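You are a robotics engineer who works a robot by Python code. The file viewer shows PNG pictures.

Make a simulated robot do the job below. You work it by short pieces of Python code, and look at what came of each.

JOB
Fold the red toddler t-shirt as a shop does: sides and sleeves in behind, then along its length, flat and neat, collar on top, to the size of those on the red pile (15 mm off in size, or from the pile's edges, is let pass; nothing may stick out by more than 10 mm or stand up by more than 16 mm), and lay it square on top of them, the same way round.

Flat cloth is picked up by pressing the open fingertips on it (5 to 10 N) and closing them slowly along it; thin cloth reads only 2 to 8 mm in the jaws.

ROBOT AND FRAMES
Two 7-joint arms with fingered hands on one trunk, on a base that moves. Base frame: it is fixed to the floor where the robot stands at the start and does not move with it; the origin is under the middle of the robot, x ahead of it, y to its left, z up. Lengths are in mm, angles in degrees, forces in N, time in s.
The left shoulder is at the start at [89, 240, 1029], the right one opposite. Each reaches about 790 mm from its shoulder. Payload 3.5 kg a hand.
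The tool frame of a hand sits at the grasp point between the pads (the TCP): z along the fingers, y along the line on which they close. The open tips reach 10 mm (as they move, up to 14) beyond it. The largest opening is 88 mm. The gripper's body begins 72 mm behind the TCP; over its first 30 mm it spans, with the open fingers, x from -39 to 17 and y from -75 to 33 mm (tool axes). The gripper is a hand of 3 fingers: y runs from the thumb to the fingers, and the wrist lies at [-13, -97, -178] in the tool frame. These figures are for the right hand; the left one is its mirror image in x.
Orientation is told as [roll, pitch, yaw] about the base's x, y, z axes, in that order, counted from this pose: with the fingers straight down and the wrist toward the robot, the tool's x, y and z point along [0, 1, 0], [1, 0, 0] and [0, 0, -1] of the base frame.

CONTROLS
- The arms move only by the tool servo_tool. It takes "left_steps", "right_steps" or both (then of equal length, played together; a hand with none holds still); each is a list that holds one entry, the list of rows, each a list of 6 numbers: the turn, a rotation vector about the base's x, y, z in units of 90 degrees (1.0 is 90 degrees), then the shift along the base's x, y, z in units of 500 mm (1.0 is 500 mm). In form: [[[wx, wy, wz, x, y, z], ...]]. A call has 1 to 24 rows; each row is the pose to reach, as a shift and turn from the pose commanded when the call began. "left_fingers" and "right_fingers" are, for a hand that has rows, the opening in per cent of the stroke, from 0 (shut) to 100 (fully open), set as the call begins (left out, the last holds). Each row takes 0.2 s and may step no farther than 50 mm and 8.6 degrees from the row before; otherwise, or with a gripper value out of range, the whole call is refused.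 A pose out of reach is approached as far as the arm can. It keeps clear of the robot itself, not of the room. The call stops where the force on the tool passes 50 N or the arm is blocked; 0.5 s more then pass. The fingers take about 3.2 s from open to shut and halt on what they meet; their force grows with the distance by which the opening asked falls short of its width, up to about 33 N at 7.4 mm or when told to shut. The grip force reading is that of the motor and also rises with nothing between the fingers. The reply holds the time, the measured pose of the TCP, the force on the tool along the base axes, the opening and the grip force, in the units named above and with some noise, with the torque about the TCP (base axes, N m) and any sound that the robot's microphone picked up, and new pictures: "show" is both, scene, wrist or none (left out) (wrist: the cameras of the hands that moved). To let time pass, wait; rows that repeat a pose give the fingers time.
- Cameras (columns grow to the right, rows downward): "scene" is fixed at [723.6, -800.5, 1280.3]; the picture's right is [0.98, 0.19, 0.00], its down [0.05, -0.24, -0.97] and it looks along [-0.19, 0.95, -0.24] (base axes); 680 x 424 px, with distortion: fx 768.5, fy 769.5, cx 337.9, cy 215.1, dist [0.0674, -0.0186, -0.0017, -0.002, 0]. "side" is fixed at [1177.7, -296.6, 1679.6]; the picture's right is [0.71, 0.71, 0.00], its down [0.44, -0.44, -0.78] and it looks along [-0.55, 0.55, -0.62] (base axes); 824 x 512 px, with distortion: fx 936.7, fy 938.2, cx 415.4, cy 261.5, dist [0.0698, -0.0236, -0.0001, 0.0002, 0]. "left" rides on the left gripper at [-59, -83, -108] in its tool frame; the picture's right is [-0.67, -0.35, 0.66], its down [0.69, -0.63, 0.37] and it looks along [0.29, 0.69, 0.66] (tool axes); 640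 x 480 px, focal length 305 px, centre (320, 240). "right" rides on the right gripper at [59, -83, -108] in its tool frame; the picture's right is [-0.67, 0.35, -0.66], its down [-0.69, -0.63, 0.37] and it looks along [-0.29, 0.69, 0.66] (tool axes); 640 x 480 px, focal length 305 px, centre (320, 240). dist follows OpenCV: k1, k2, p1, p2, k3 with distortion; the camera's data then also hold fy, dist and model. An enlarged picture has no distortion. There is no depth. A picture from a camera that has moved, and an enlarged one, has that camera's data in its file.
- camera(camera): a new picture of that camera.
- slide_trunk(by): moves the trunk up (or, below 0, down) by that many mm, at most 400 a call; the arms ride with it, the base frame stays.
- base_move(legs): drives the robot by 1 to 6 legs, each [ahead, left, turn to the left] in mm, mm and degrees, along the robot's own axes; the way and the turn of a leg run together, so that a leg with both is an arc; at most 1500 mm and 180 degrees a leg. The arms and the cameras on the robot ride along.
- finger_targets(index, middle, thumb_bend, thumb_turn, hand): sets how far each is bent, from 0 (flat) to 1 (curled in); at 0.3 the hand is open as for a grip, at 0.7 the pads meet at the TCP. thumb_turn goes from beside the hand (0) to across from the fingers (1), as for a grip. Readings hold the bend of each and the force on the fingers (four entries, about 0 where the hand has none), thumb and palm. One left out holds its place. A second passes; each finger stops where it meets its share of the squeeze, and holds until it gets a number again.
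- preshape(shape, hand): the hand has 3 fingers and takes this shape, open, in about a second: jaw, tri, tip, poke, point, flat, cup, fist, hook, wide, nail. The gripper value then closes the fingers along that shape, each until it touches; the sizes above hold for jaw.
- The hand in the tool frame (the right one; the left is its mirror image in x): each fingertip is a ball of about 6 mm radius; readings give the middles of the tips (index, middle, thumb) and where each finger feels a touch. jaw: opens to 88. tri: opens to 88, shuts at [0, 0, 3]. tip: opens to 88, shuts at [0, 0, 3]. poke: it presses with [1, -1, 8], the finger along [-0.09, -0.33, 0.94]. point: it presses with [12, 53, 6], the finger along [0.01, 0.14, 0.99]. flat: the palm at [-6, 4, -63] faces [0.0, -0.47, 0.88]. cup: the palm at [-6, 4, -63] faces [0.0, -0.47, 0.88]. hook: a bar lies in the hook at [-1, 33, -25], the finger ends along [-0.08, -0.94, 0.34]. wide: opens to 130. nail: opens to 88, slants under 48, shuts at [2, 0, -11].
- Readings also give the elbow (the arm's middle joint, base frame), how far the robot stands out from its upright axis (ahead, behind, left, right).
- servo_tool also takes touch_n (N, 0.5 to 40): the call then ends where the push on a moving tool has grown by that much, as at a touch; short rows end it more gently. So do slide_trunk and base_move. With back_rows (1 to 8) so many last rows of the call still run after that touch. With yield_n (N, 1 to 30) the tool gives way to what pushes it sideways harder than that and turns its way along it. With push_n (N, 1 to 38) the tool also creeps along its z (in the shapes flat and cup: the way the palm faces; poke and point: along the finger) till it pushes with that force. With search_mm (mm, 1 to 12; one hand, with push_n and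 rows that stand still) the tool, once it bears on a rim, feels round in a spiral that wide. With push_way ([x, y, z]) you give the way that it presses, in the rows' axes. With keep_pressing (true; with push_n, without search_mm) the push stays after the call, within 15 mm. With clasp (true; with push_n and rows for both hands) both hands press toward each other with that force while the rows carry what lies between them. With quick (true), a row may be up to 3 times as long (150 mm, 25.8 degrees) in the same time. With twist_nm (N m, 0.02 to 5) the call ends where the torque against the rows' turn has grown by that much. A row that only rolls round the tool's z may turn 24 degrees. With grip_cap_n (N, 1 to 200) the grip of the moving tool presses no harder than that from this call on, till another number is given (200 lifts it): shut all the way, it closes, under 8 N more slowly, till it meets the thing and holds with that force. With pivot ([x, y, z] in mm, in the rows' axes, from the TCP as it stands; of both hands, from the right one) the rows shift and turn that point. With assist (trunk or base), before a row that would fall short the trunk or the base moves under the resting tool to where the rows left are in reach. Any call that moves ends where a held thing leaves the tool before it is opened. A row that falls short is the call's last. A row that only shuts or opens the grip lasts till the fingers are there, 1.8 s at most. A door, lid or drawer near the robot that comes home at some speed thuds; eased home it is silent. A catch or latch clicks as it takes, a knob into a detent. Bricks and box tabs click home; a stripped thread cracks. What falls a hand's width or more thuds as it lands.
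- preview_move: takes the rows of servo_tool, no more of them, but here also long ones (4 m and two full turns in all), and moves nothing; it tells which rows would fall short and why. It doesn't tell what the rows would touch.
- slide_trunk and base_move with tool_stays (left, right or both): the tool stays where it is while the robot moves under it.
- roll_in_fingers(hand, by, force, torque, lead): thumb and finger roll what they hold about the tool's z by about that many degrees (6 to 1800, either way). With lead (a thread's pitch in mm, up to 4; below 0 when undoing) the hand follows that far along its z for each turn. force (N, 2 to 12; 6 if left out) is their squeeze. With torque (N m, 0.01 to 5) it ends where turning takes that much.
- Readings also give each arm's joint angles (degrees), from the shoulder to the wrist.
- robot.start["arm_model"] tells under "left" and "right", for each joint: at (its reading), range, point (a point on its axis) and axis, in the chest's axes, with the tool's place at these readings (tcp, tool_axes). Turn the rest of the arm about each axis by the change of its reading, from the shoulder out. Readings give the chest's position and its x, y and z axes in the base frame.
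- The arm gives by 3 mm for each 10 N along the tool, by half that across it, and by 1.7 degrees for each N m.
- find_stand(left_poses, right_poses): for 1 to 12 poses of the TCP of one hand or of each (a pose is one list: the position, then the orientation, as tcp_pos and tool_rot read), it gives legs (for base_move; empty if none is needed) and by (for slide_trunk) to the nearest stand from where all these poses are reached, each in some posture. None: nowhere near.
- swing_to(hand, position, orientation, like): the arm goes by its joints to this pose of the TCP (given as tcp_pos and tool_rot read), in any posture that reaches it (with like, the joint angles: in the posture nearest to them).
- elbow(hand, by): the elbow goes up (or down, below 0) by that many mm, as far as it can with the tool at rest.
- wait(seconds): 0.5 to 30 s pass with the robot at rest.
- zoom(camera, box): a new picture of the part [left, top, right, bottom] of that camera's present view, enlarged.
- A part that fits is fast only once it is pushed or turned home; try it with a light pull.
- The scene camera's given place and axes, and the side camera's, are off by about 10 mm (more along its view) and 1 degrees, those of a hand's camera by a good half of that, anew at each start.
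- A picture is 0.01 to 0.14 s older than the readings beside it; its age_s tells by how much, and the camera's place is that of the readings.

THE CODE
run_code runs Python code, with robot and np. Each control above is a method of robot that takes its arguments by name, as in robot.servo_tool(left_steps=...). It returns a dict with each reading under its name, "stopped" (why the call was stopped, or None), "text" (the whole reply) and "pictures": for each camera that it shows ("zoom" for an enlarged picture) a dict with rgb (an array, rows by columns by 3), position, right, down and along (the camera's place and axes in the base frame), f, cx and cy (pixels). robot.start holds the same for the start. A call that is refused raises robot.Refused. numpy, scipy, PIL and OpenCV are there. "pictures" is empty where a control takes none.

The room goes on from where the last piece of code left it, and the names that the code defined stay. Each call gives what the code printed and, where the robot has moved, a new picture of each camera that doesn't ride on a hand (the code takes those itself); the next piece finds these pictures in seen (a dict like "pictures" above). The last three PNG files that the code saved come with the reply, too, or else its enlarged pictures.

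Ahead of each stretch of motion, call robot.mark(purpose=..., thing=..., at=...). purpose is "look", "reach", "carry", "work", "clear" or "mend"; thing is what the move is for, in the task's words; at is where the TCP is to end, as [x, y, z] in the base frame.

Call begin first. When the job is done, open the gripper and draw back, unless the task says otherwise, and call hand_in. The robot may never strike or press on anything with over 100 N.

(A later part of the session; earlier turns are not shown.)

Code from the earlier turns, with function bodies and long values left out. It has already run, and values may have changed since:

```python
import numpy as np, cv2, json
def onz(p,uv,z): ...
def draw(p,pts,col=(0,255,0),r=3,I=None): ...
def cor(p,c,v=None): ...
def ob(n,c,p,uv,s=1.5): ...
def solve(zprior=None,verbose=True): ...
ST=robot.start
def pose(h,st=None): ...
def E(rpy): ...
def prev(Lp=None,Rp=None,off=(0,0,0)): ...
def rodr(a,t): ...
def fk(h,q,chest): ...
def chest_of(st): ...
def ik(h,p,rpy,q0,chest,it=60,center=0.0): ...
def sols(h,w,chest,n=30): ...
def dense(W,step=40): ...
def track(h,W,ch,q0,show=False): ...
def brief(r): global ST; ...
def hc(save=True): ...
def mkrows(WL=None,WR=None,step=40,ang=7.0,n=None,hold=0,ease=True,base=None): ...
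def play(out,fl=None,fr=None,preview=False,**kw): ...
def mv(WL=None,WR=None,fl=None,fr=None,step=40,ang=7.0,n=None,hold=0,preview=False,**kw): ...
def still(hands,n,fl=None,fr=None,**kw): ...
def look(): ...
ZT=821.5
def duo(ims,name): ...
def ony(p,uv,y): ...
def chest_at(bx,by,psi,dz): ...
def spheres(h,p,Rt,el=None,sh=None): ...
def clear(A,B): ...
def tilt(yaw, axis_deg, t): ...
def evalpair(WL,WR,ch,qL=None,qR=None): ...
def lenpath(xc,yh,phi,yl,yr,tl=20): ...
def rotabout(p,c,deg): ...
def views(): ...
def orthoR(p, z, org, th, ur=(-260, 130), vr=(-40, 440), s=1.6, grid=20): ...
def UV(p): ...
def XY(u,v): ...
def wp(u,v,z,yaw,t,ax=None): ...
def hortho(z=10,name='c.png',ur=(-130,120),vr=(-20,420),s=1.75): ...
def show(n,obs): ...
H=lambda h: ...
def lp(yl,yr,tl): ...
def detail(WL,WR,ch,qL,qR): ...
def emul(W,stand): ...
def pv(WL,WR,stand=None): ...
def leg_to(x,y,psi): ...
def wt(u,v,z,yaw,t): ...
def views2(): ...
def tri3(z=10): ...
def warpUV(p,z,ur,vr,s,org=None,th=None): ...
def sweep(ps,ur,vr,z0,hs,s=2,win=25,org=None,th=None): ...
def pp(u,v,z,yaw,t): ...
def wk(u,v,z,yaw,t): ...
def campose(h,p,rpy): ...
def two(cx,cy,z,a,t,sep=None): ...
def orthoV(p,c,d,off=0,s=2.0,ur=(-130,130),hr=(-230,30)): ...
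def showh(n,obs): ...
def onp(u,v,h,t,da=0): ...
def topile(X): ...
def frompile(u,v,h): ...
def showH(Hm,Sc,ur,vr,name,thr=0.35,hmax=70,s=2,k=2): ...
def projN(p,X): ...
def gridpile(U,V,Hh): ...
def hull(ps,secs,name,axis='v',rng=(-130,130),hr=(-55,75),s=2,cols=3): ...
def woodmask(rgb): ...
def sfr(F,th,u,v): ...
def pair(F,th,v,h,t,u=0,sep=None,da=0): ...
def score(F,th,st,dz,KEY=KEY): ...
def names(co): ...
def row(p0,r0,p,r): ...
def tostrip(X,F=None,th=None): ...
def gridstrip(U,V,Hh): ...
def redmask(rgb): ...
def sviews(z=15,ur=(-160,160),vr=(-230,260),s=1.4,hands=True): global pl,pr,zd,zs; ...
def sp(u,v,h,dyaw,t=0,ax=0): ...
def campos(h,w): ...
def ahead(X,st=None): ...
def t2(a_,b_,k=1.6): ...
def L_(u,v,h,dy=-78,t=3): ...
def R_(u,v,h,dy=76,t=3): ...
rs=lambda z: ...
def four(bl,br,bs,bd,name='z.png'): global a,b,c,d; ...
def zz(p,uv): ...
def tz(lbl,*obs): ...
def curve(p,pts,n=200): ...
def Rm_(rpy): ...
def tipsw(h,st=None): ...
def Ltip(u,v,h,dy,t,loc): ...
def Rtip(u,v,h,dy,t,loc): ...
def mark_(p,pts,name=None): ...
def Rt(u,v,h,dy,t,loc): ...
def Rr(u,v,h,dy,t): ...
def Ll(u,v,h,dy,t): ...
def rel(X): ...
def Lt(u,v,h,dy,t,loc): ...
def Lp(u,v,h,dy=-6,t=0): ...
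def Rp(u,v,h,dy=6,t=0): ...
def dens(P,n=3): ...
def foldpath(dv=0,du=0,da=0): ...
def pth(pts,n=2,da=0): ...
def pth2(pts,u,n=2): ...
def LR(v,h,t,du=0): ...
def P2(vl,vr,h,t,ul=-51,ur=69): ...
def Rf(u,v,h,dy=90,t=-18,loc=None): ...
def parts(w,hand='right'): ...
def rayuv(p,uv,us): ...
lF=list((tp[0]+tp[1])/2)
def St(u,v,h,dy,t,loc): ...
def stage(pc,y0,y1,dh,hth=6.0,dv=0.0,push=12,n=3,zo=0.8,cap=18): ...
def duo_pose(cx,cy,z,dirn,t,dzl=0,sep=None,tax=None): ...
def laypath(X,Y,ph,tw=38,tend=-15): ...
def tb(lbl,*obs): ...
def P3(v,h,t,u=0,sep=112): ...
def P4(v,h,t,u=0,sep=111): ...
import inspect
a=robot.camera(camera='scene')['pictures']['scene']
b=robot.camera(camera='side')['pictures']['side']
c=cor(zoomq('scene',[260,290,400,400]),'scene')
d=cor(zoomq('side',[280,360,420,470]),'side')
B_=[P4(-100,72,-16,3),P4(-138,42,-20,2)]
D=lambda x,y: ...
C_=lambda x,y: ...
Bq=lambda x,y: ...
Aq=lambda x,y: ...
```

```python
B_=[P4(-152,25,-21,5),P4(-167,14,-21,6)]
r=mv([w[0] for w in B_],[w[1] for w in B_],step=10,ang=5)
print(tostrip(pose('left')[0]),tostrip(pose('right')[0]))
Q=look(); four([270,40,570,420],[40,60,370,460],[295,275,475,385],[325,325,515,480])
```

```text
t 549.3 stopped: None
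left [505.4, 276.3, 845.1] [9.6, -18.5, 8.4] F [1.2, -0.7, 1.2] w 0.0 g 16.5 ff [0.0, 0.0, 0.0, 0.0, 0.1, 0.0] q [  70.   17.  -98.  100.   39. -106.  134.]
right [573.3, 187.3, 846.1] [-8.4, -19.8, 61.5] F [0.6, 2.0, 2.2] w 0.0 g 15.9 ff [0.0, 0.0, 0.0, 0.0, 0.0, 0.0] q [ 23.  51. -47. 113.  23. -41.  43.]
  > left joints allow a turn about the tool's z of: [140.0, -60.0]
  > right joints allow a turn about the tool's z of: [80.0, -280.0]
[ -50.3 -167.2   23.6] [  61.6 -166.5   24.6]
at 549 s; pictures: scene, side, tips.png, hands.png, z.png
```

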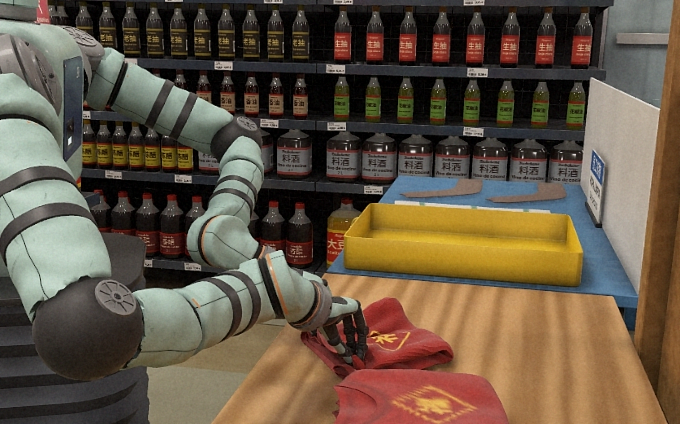

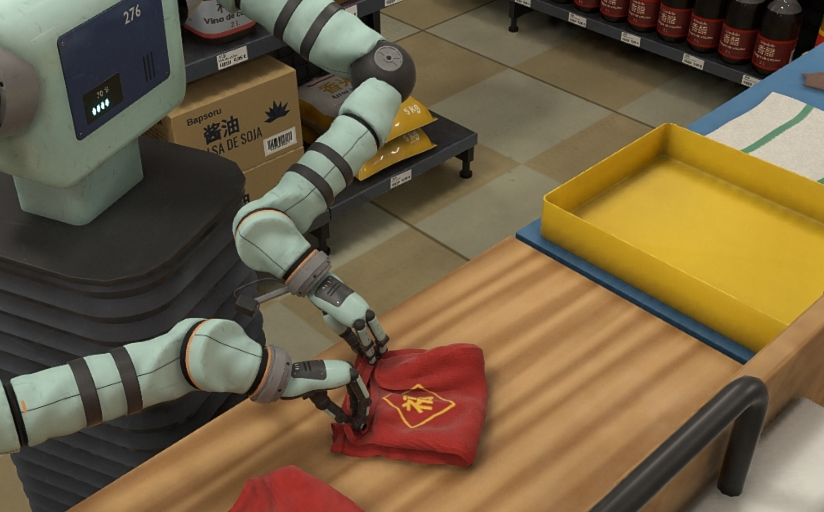

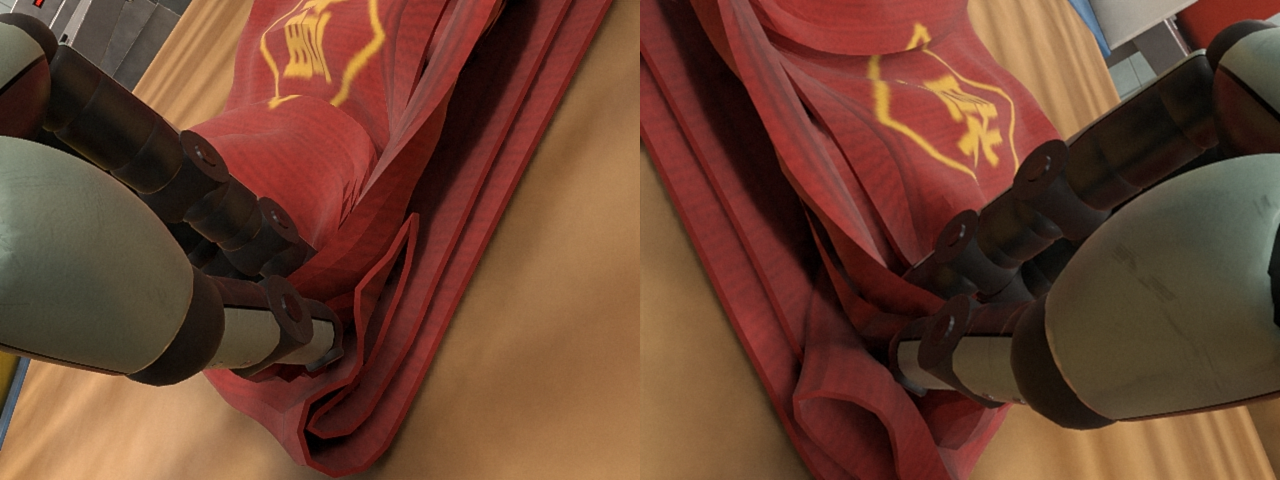

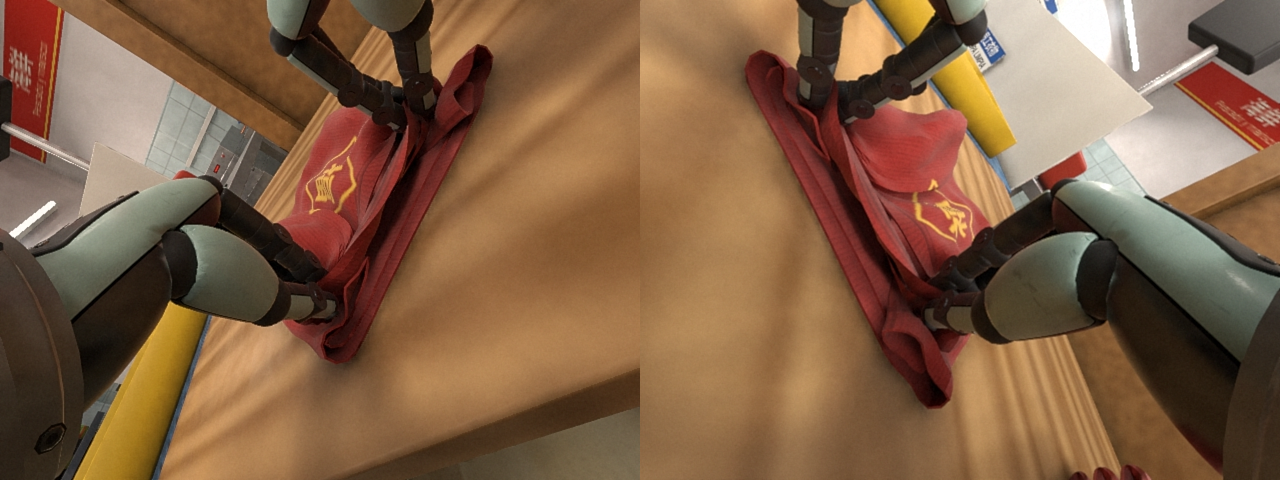

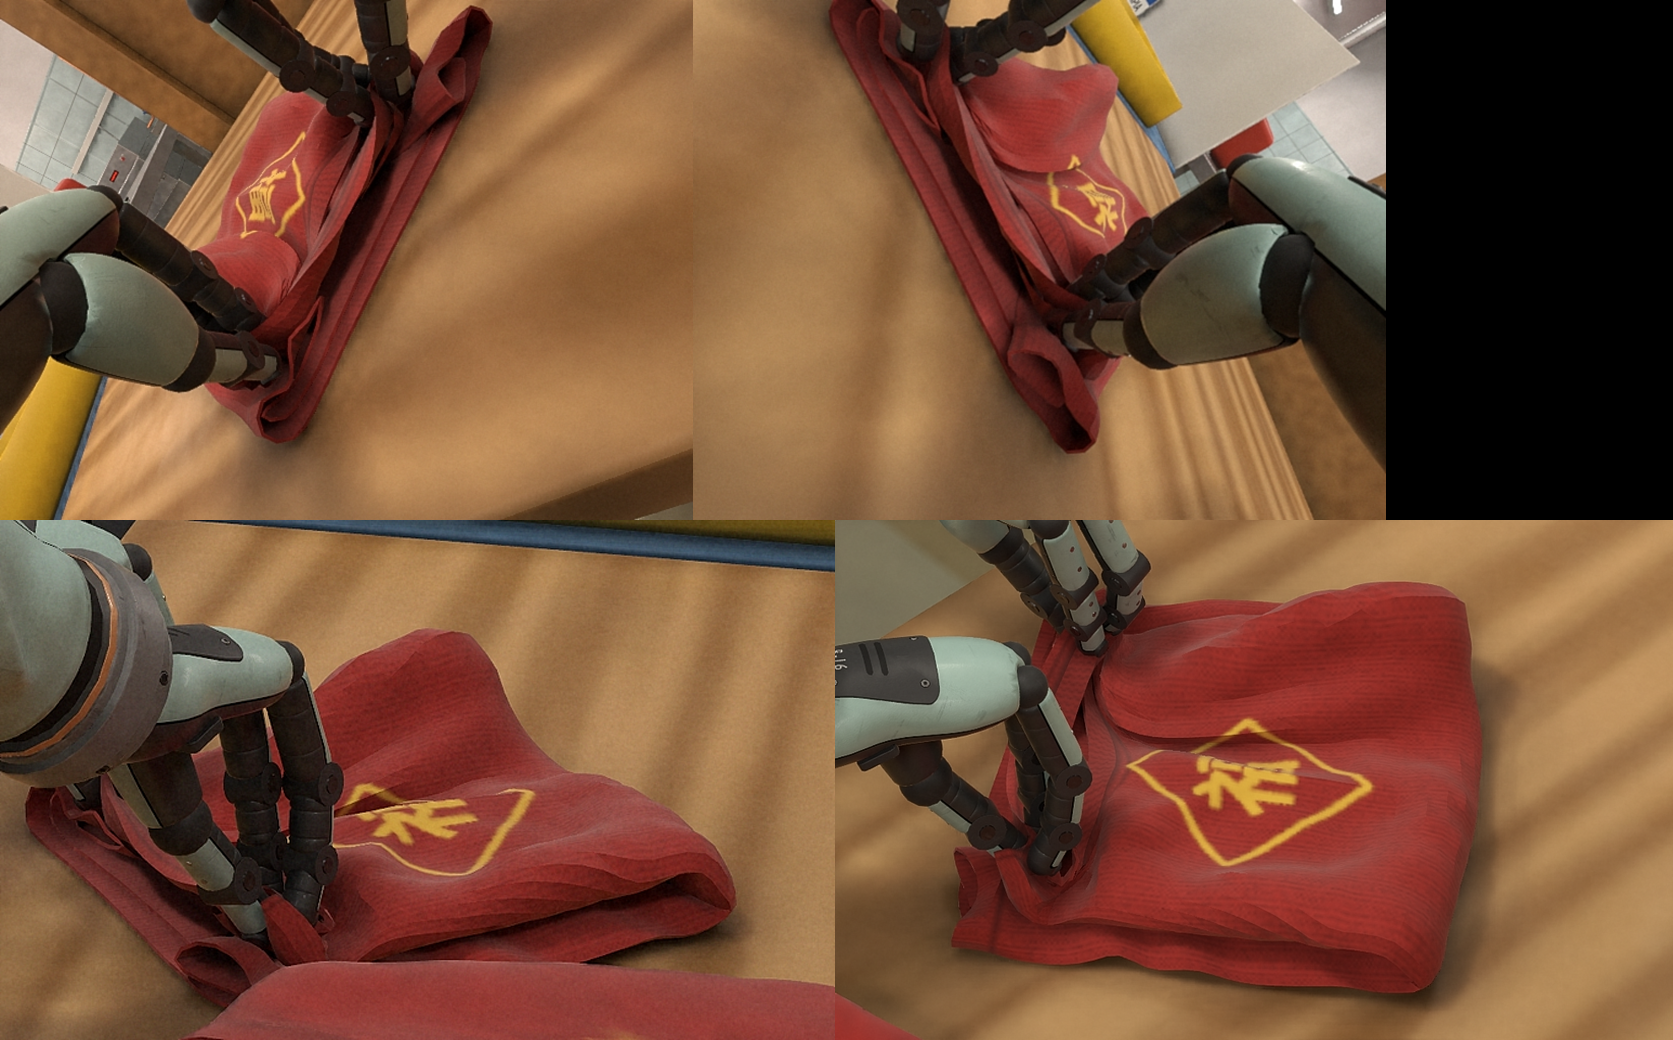

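```python
robot.mark(purpose="clear",thing="red toddler t-shirt: let go of the shoulders",at=[float(x) for x in np.round(P4(-172,18,-10,6)[1][:3])])
B_=[P4(-172,18,-10,6,116)]
r=mv([w[0] for w in B_],[w[1] for w in B_],fl=45,fr=45,n=6,hold=2)
print(tipsw('left'),tipsw('right'))
Q=look(); four([230,40,570,420],[40,60,410,460],[295,275,475,385],[315,325,505,480])
```

```text
t 551.0 stopped: None
left [501.2, 274.8, 849.9] [4.8, -9.2, 9.6] F [0.6, -0.6, -0.2] w 37.8 g 0.1 ff [0.0, 0.0, 0.0, 0.0, 0.1, 0.0] q [ 72.  20. -94. 102.  47. -98. 129.]
right [570.2, 182.4, 849.3] [-3.9, -9.0, 60.3] F [1.4, 1.1, 0.5] w 39.0 g 0.0 ff [0.0, 0.0, 0.1, 0.1, 0.0, 0.0] q [ 32.  54. -52. 113.  43. -51.  44.]
  > left joints allow a turn about the tool's z of: [150.0, -60.0]
  > right joints allow a turn about the tool's z of: [80.0, -30.0]
[[ -35.5 -149.7   28.1]
 [ -48.8 -143.2   29.7]
 [ -63.7 -193.7   21.4]] [[  48.7 -149.9   28.4]
 [  61.6 -143.8   29.4]
 [  73.4 -196.1   21. ]]
at 551 s; pictures: scene, side, tips.png, hands.png, z.png
```

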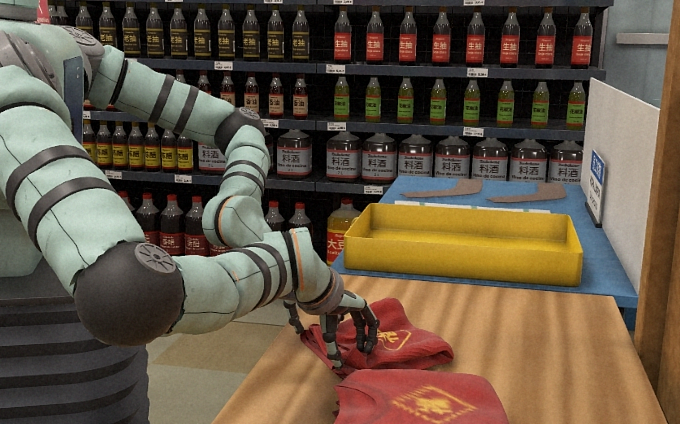

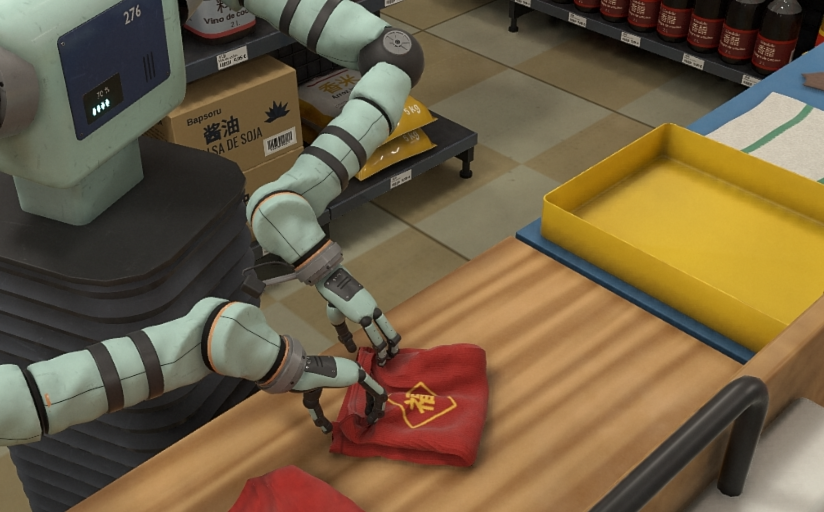

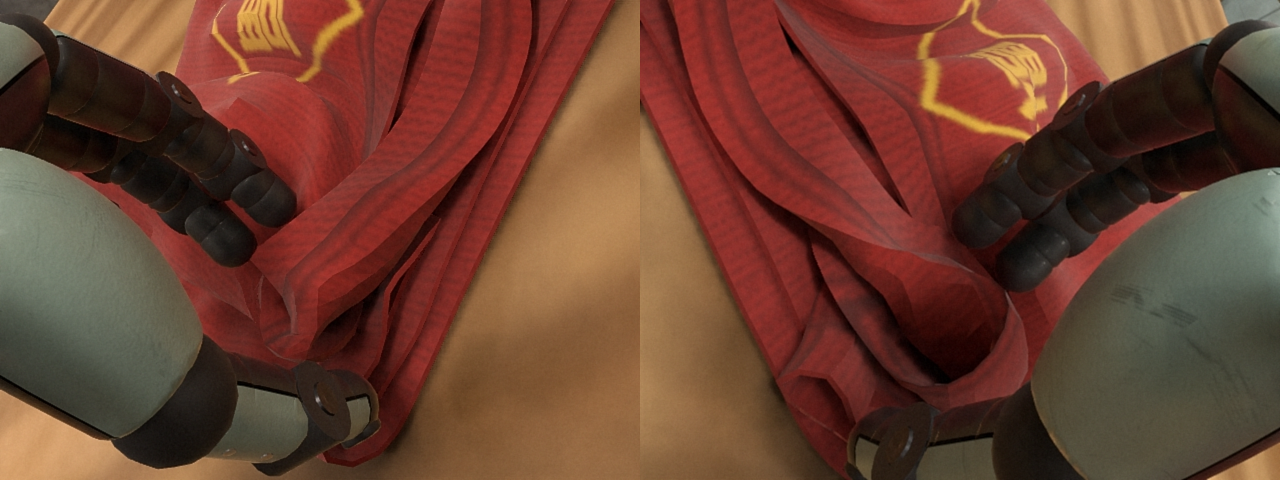

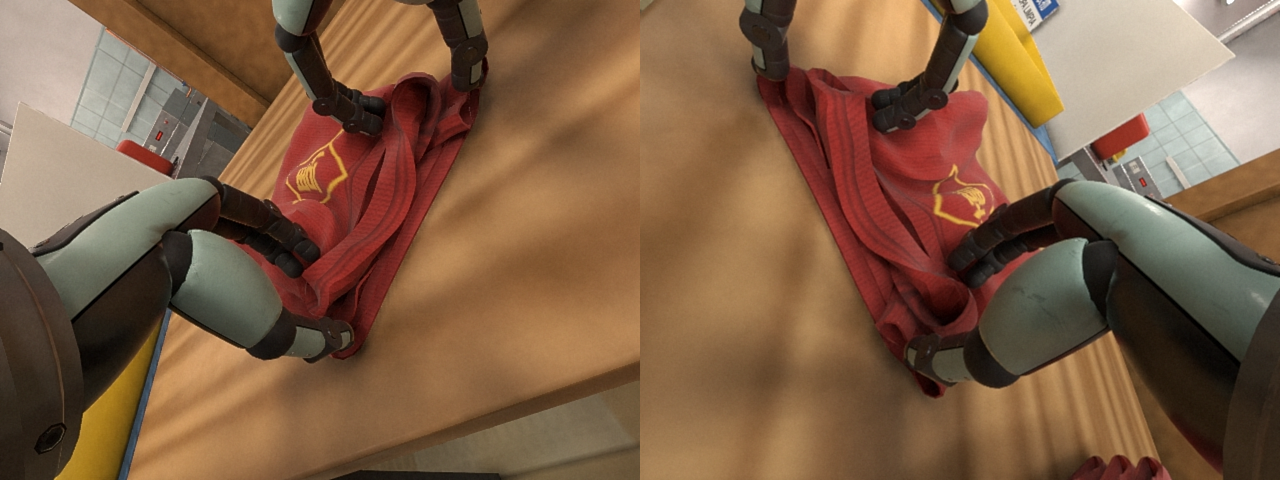

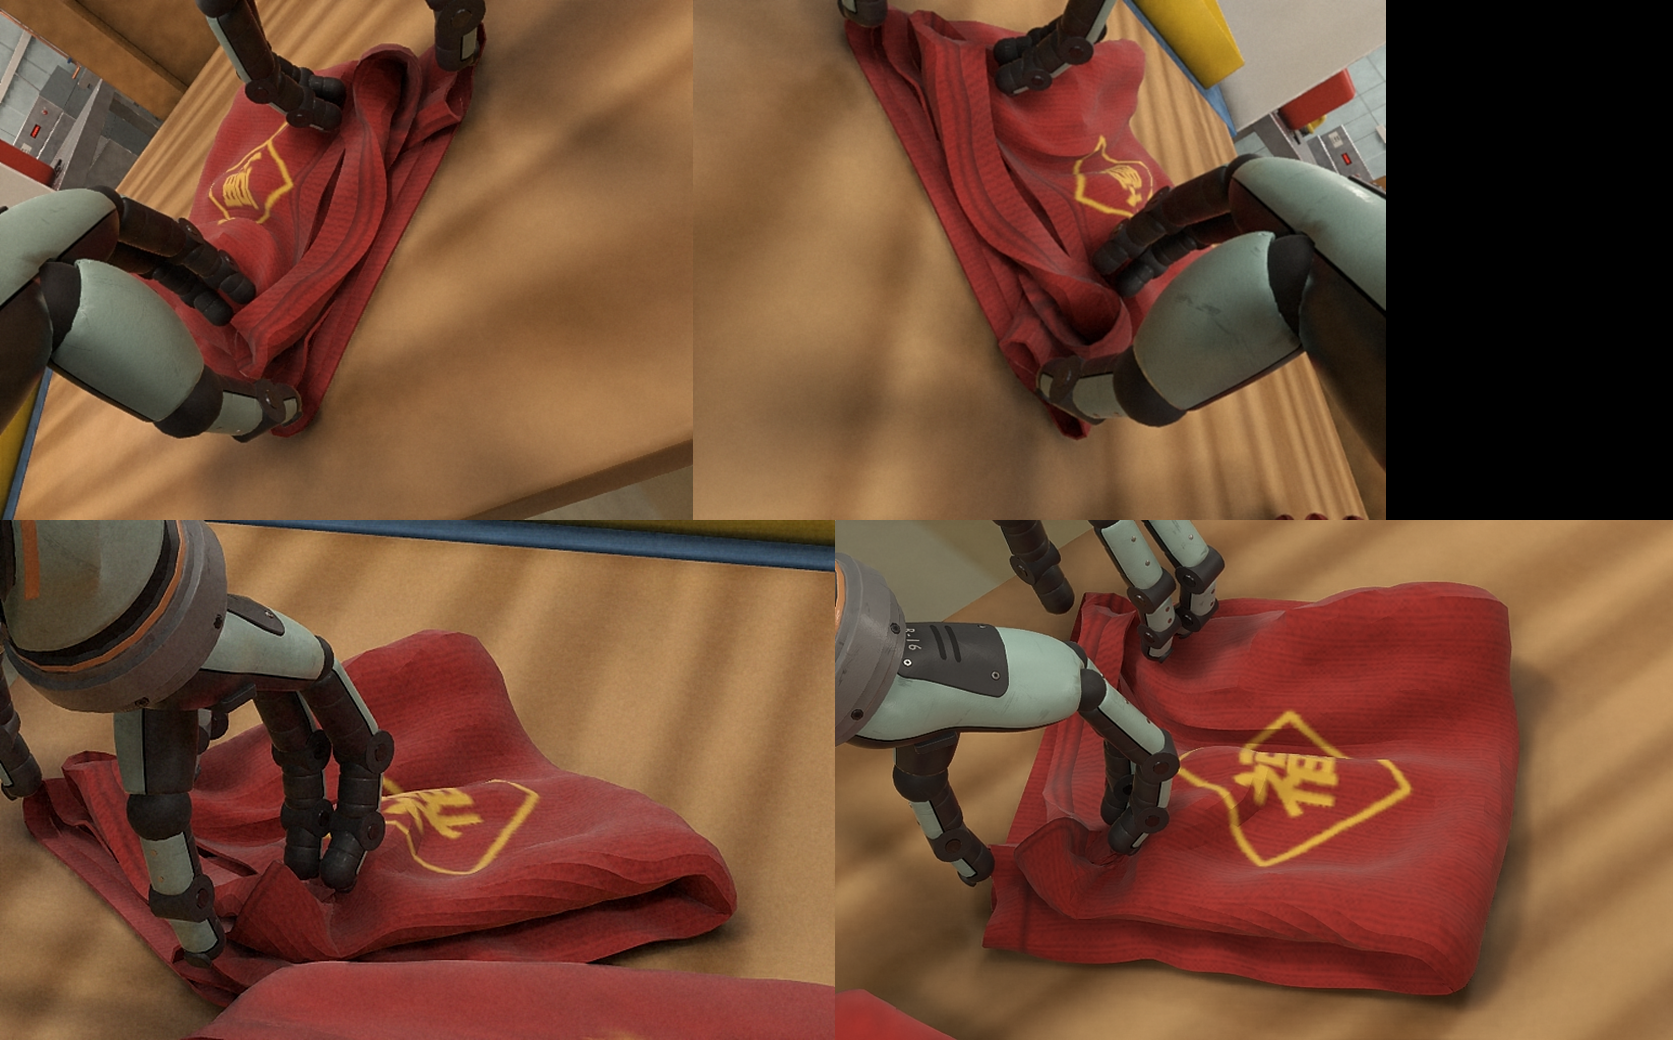

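```python
def midloc(h):
    f=np.array(ST[h+'_fingertips']); return (f[0]+f[1])/2
lL,lR=midloc('left'),midloc('right'); print(lL,lR)
pathL=[(-42,-141,15,-6),(-43,-150,11,-4),(-44,-172,11,-3),(-45,-200,10,-3),(-46,-212,20,-3)]
pathR=[(55,-141,15,-6),(56,-150,11,-4),(56,-172,11,-3),(57,-200,10,-3),(58,-212,20,-3)]
WL=[St(u,v,h,-27,t,lL) for u,v,h,t in pathL]; WR=[St(u,v,h,23,t,lR) for u,v,h,t in pathR]
detail(WL,WR,chest_of(ST),ST['left_joint angles'],ST['right_joint angles']); pv(WL,WR)
```

```text
[ 2.75 26.35  4.  ] [-1.95 26.25  3.15]
[506. 278. 844.] [ 72.  22. -93. 100.  48. -91. 124.] 0 44 [343. 257. -76.] | [ 37.  53. -55. 109.  49. -52.  42.] 0 35 | 25
[498. 273. 841.] [ 72.  22. -93. 100.  49. -90. 124.] 0 44 [343. 258. -78.] | [ 37.  54. -55. 110.  51. -54.  42.] 0 34 | 27
[480. 261. 841.] [ 71.  21. -93. 103.  51. -94. 127.] 0 41 [341. 255. -83.] | [ 34.  56. -55. 114.  51. -55.  44.] 0 30 | 28
[457. 245. 840.] [  70.   19.  -94.  106.   52. -100.  132.] 0 38 [338. 248. -93.] | [ 30.  59. -54. 119.  48. -55.  46.] 0 25 | 30
[447. 238. 850.] [  70.   19.  -93.  109.   54. -104.  134.] 0 35 [338. 246. -93.] | [ 29.  61. -53. 123.  48. -57.  48.] 0 21 | 32
['every row is in reach']
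at 551 s; pictures: scene, side
```

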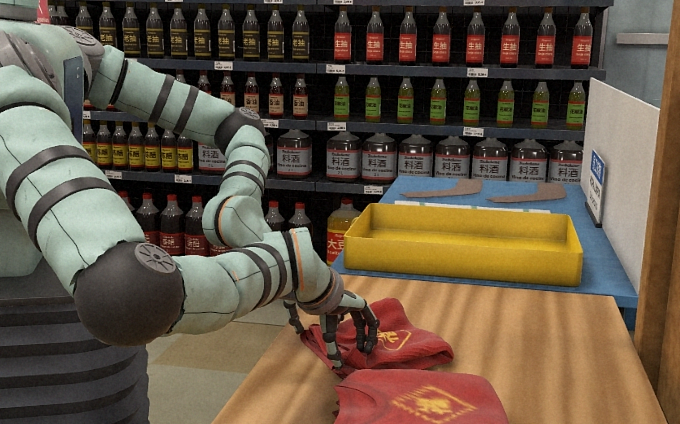

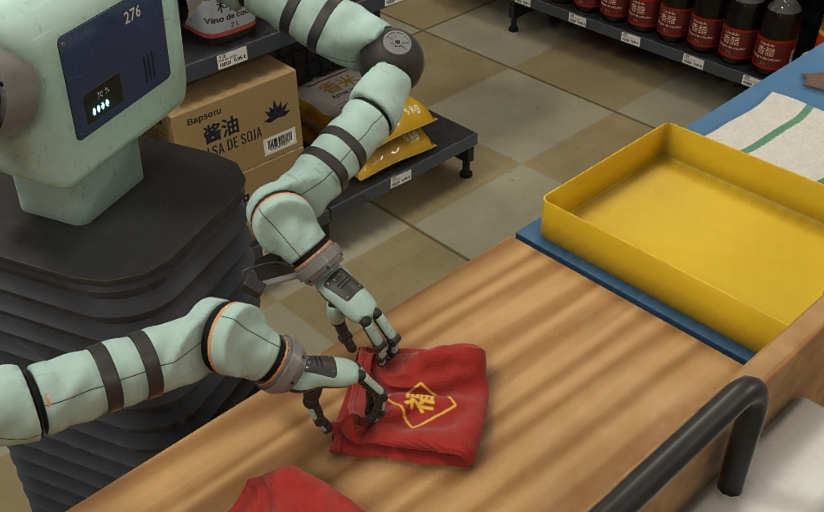

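```python
robot.mark(purpose="work",thing="red toddler t-shirt: stroke the collar out flat",at=[float(x) for x in np.round(WR[-1][:3])])
pathL[2]=(-44,-180,11,-3); pathR[2]=(56,-180,11,-3)
WL=[St(u,v,h,-27,t,lL) for u,v,h,t in pathL]; WR=[St(u,v,h,23,t,lR) for u,v,h,t in pathR]
r=mv(WL[:3],WR[:3],step=8,ang=4)
print(tipsw('left'),tipsw('right'))
Q=look(); four([230,40,570,420],[40,60,410,460],[280,275,460,385],[305,325,495,480])
```

```text
t 553.2 stopped: None
left [473.0, 256.4, 840.9] [1.6, -2.5, 9.9] F [1.0, 0.4, 0.7] w 37.8 g 0.1 ff [0.0, 0.0, 0.0, 0.0, 0.0, 0.1] q [ 71.  20. -93. 105.  52. -97. 129.]
right [544.1, 161.5, 840.2] [-1.5, -2.5, 60.1] F [2.3, 0.9, 1.9] w 39.0 g 0.1 ff [0.0, 0.0, 0.0, 0.0, 0.1, 0.1] q [ 33.  57. -54. 117.  50. -56.  45.]
  > left joints allow a turn about the tool's z of: [150.0, -60.0]
  > right joints allow a turn about the tool's z of: [90.0, -270.0]
[[ -37.8 -183.5   16.2]
 [ -51.1 -176.8   17. ]
 [ -66.  -228.    15.4]] [[  49.7 -183.4   16.6]
 [  62.6 -177.2   16.9]
 [  74.4 -230.2   14.9]]
at 553 s; pictures: scene, side, tips.png, hands.png, z.png
```

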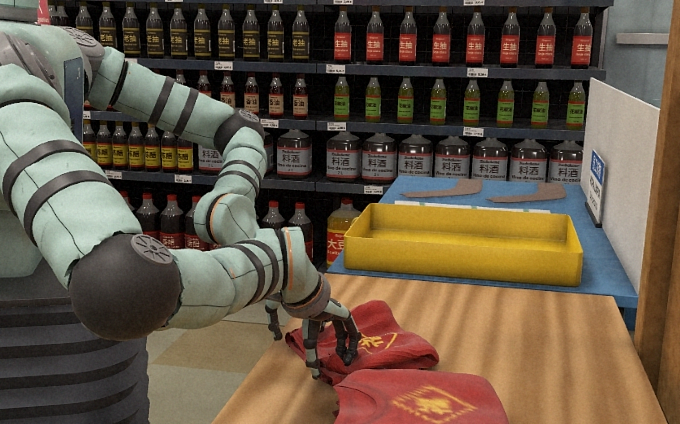

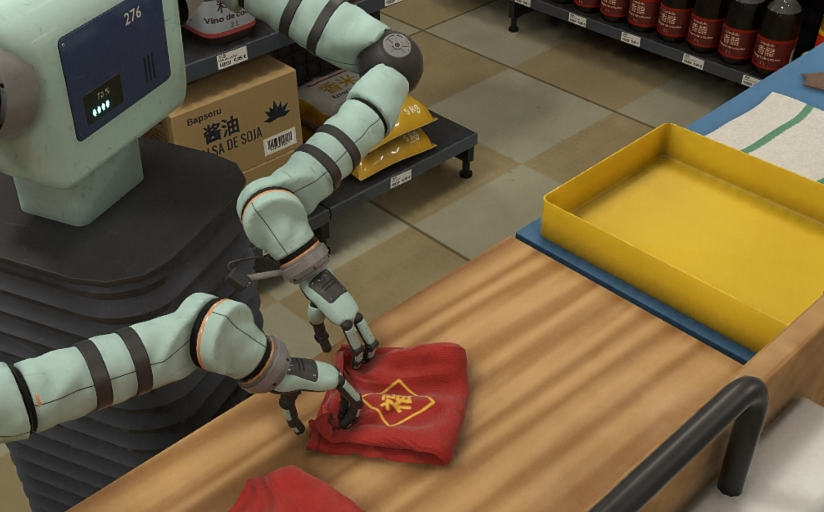

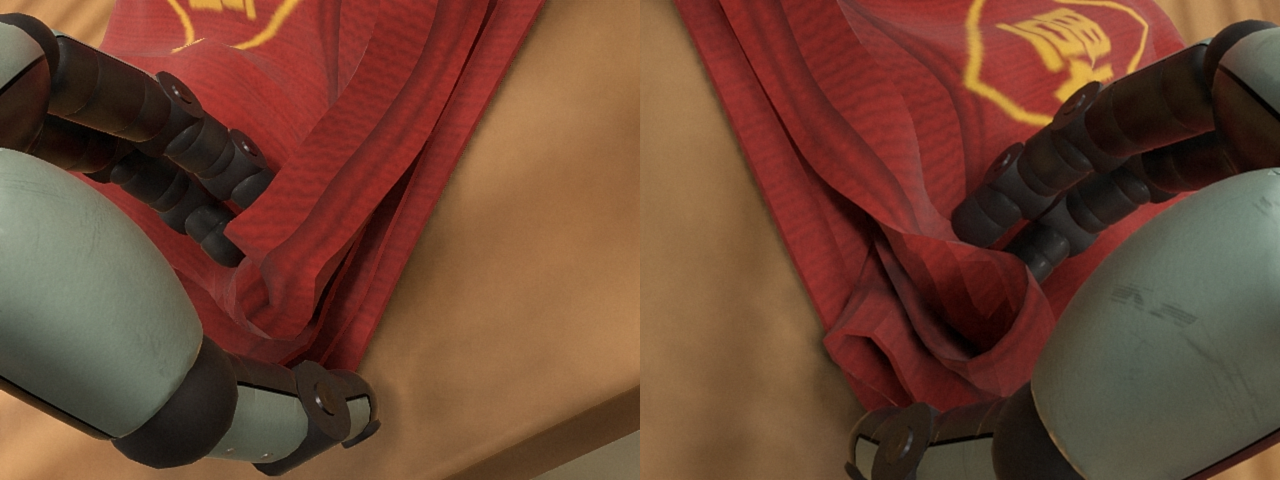

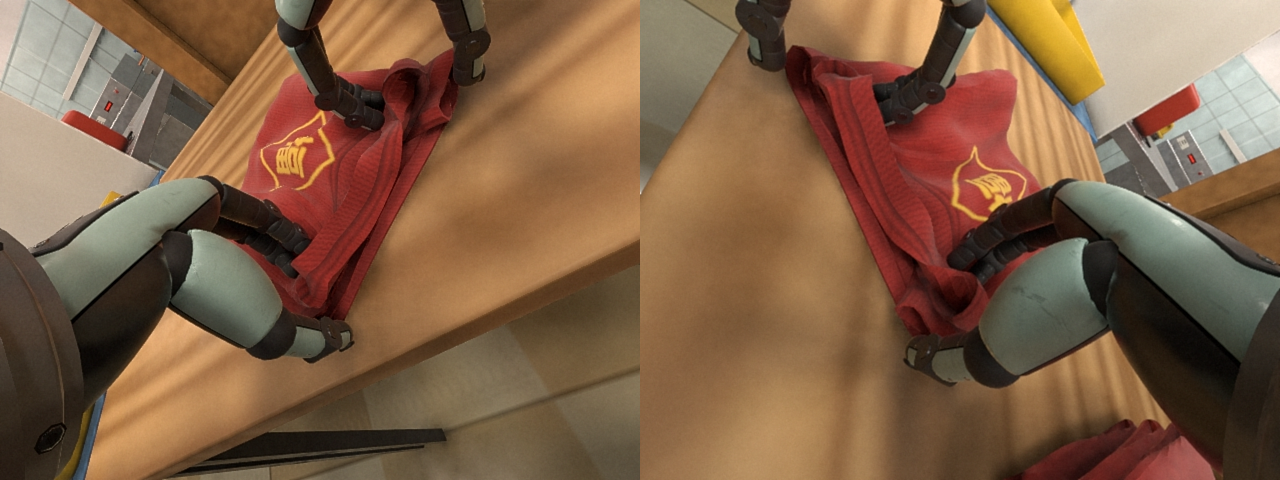

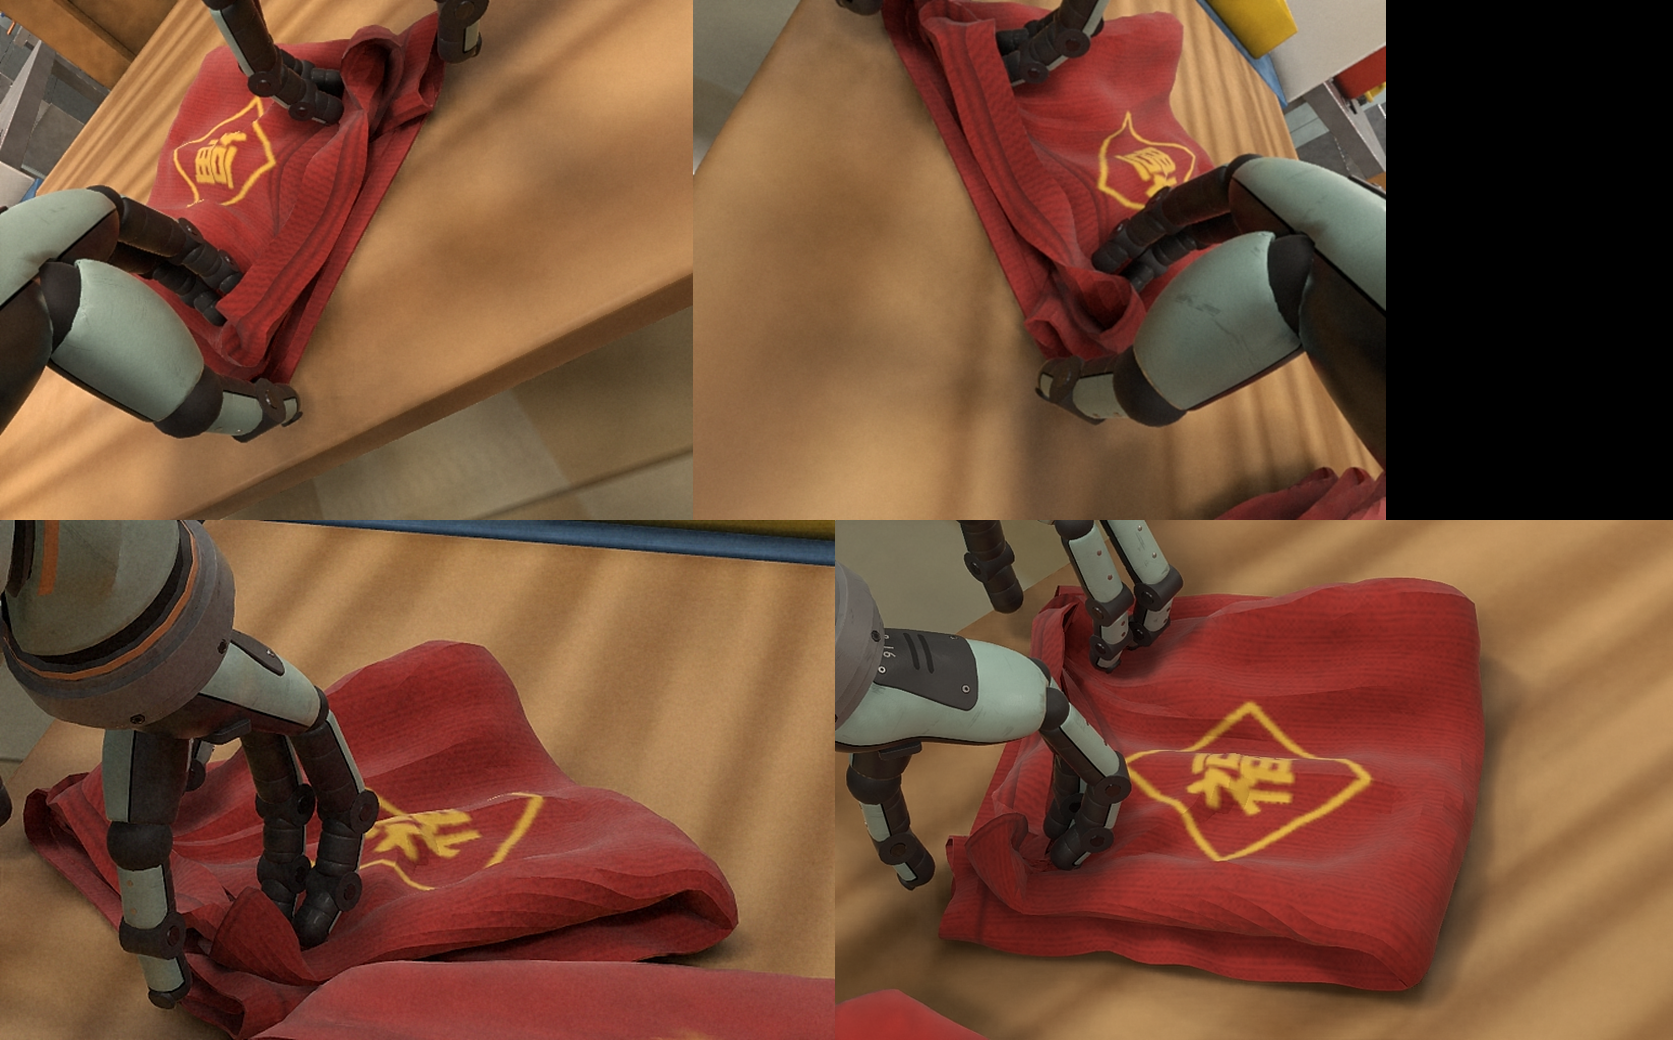

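```python
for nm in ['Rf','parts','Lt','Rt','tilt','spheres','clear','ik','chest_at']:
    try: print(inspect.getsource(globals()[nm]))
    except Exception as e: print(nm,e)
tz('print tip',C_(541,797),D(1370,777))
tz('hump',C_(440,641),D(1420,580),Bq(1170,15))
tz('fold R bottom',C_(735,925),D(1408,990))
for uv in [(295,380),(340,275),(400,160)]: print(tostrip(onz(*zz(a,uv),ZT+1)))
for uv in [(915,85),(965,200),(1020,310)]: print(tostrip(onz(*zz(b,(uv[0]-693,uv[1])),ZT+1)))
```

```text
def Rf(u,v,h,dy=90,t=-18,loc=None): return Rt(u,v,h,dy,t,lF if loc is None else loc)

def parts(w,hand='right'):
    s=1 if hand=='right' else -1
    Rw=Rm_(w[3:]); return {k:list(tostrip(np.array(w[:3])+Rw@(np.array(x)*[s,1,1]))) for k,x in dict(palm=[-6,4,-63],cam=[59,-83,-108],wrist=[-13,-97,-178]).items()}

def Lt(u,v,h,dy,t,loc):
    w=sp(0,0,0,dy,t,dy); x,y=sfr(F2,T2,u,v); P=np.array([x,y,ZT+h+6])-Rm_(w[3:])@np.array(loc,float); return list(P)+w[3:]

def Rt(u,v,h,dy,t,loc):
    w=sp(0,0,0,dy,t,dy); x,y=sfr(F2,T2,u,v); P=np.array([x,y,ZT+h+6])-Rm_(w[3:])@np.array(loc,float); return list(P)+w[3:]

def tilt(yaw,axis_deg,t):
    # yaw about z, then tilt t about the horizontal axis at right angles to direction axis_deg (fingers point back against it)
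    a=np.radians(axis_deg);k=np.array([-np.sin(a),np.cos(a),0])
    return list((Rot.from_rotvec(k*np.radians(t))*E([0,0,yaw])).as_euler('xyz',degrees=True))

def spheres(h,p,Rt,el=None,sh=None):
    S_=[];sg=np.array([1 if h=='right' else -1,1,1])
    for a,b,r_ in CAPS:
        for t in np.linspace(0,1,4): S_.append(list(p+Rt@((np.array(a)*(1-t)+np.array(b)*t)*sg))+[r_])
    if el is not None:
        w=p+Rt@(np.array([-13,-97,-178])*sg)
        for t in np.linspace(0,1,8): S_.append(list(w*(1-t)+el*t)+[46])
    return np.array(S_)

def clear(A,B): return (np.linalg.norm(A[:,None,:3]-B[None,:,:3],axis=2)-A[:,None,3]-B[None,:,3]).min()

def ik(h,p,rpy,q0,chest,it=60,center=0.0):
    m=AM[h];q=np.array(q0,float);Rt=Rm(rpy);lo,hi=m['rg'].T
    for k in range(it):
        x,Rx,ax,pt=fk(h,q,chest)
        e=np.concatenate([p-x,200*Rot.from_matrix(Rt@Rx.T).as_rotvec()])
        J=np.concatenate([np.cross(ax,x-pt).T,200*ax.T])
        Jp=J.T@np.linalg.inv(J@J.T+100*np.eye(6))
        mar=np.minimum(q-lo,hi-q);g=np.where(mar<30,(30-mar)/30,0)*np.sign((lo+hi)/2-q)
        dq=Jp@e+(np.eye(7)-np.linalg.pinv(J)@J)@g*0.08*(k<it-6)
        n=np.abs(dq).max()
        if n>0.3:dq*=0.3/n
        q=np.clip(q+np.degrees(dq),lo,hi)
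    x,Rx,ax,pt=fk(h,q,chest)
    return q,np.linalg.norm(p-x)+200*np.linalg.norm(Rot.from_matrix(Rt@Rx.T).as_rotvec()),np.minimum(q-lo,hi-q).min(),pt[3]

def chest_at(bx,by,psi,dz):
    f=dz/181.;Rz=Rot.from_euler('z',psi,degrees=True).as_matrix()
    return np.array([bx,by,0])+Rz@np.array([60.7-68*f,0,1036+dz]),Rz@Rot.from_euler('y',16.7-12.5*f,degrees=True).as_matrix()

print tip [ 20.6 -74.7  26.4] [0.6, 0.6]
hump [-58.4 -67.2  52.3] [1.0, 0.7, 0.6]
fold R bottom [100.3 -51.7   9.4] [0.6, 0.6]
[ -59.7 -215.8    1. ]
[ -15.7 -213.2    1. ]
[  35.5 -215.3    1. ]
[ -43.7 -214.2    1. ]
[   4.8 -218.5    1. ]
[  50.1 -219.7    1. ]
at 553 s; pictures: none, as the robot has not moved
```

```python
print(lF)
lFL=np.array(lF)*[-1,1,1]
def Lf(u,v,h,dy=-90,t=-19,loc=None): return Lt(u,v,h,dy,t,lFL if loc is None else loc)
cur=list(np.concatenate(pose('right')))
WL=[St(-48,-176,45,-30,-3,lL), Lt(-95,-120,70,-55,-8,lL), Lf(-45,-72,72,-85,-17), Lf(-15,-70,50), Lf(-15,-70,10), Lf(-15,-15,10)]
for w in WL: print(np.round(w),parts(w,'left'))
detail(WL,[cur]*len(WL),chest_of(ST),ST['left_joint angles'],ST['right_joint angles']); pv(WL,None)
```

```text
[np.float64(-0.20000000000000018), np.float64(84.9), np.float64(-18.6)]
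[474. 263. 875.   2.  -3.   7.] {'palm': [np.float64(-62.0), np.float64(-197.2), np.float64(117.0)], 'cam': [np.float64(-49.2), np.float64(-307.3), np.float64(156.3)], 'wrist': [np.float64(-118.6), np.float64(-287.1), np.float64(227.4)]}
[490. 346. 898.  -0.  -8. -18.] {'palm': [np.float64(-122.6), np.float64(-135.4), np.float64(139.2)], 'cam': [np.float64(-161.1), np.float64(-241.6), np.float64(171.7)], 'wrist': [np.float64(-221.7), np.float64(-196.2), np.float64(239.1)]}
[534. 385. 857.  -0. -17. -48.] {'palm': [np.float64(-135.5), np.float64(-74.1), np.float64(96.8)], 'cam': [np.float64(-225.8), np.float64(-147.2), np.float64(114.4)], 'wrist': [np.float64(-265.8), np.float64(-78.5), np.float64(177.3)]}
[559. 366. 832.   0. -19. -53.] {'palm': [np.float64(-105.9), np.float64(-64.2), np.float64(71.6)], 'cam': [np.float64(-202.9), np.float64(-129.2), np.float64(85.9)], 'wrist': [np.float64(-238.9), np.float64(-57.2), np.float64(147.5)]}
[559. 366. 792.   0. -19. -53.] {'palm': [np.float64(-105.9), np.float64(-64.2), np.float64(31.6)], 'cam': [np.float64(-202.9), np.float64(-129.2), np.float64(45.9)], 'wrist': [np.float64(-238.9), np.float64(-57.2), np.float64(107.5)]}
[603. 399. 792.   0. -19. -53.] {'palm': [np.float64(-105.9), np.float64(-9.2), np.float64(31.6)], 'cam': [np.float64(-202.9), np.float64(-74.2), np.float64(45.9)], 'wrist': [np.float64(-238.9), np.float64(-2.2), np.float64(107.5)]}
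[474. 263. 875.] [ 74.  24. -91. 110.  55. -96. 126.] 0 34 [347. 267. -60.] | [ 33.  57. -55. 116.  50. -56.  45.] 0 28 | 45
[490. 346. 898.] [ 78.  47. -96. 115.  36. -51.  90.] 0 29 [324. 373.  -4.] | [ 33.  57. -55. 116.  50. -56.  45.] 0 28 | 128
[534. 385. 857.] [  80.   45. -108.   86.   17.   11.   58.] 0 39 [329. 362.  -4.] | [ 33.  57. -54. 116.  50. -56.  45.] 0 28 | 148
[559. 366. 832.] [  78.   36. -109.   72.   13.   22.   55.] 0 38 [341. 322. -30.] | [ 33.  57. -54. 116.  50. -56.  45.] 0 28 | 128
[559. 366. 792.] [  73.   31. -108.   63.   11.   26.   52.] 0 39 [338. 308. -65.] | [ 33.  57. -54. 116.  50. -56.  45.] 0 28 | 133
[603. 399. 792.] [  73.   22. -113.   39.    7.   44.   54.] 0 34 [342. 262. -79.] | [ 33.  56. -54. 116.  50. -56.  45.] 0 28 | 172
['every row is in reach']
at 553 s; pictures: scene, side
```

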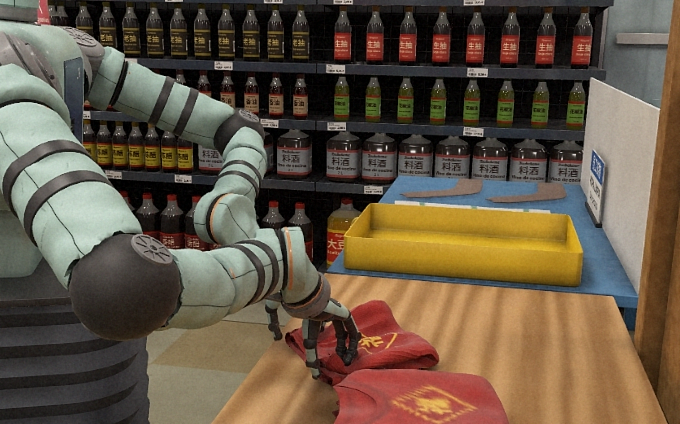

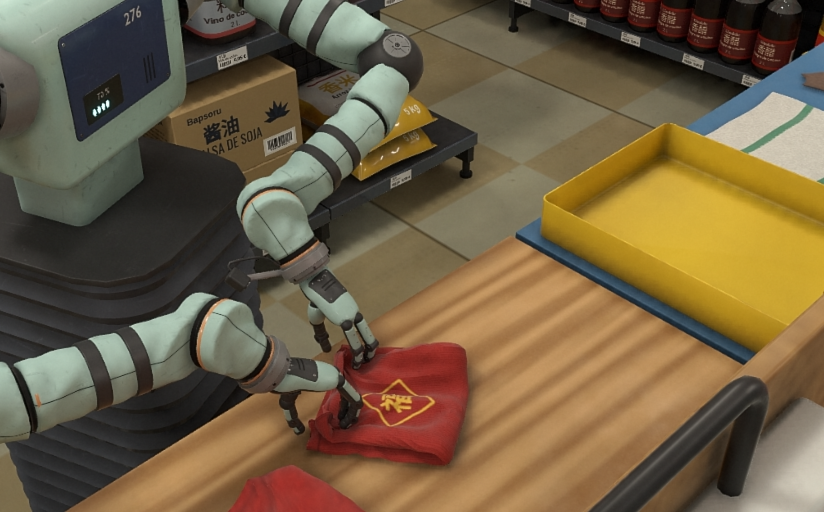

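```python
robot.mark(purpose="reach",thing="red toddler t-shirt: the high left end of the fold, to press it flat",at=[float(x) for x in np.round(Lf(-70,-72,66,-88,-18)[:3])])
WL=[St(-44,-170,26,-27,-3,lL),St(-50,-164,52,-32,-4,lL), Lt(-110,-120,66,-58,-9,lL), Lf(-70,-72,66,-88,-18)]
r=mv(WL,None,step=30,ang=5.5)
r=robot.preshape(shape='flat',hand='left'); brief(r); print(tipsw('left'))
Q=look(); four([150,40,600,380],[40,0,410,400],[280,275,460,385],[305,325,495,480])
```

```text
t 556.4 stopped: None
left [522.2, 407.3, 850.0] [-0.3, -17.8, -50.8] F [-0.9, -0.7, 1.2] w 37.8 g 0.1 ff [0.0, 0.0, 0.0, 0.0, 0.0, 0.0] q [  78.   47. -108.   85.   12.   18.   56.]
right [544.2, 162.1, 840.2] [-1.5, -2.5, 60.1] F [1.8, 0.0, 1.5] w 39.0 g 0.1 ff [0.0, 0.1, 0.0, 0.0, 0.0, 0.0] q [ 33.  57. -54. 116.  50. -56.  45.]
  > left joints allow a turn about the tool's z of: [260.0, -160.0]
t 557.4 stopped: None
left [521.7, 407.1, 850.2] [-0.3, -17.8, -50.7] F [-0.3, -1.3, 1.8] w 80.6 g 0.1 ff [0.0, 0.1, 0.1, 0.0, 0.0, 0.0] q [  78.   48. -108.   86.   12.   17.   57.]
right [544.0, 162.1, 840.2] [-1.5, -2.5, 60.1] F [1.7, -0.1, 1.5] w 39.0 g 0.0 ff [0.0, 0.0, 0.0, 0.0, 0.0, 0.0] q [ 33.  57. -54. 116.  50. -56.  45.]
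[[ -76.   -80.9   67.3]
 [ -69.7  -62.6   63.8]
 [-113.  -113.3   78. ]]
at 558 s; pictures: scene, side, tips.png, hands.png, z.png
```

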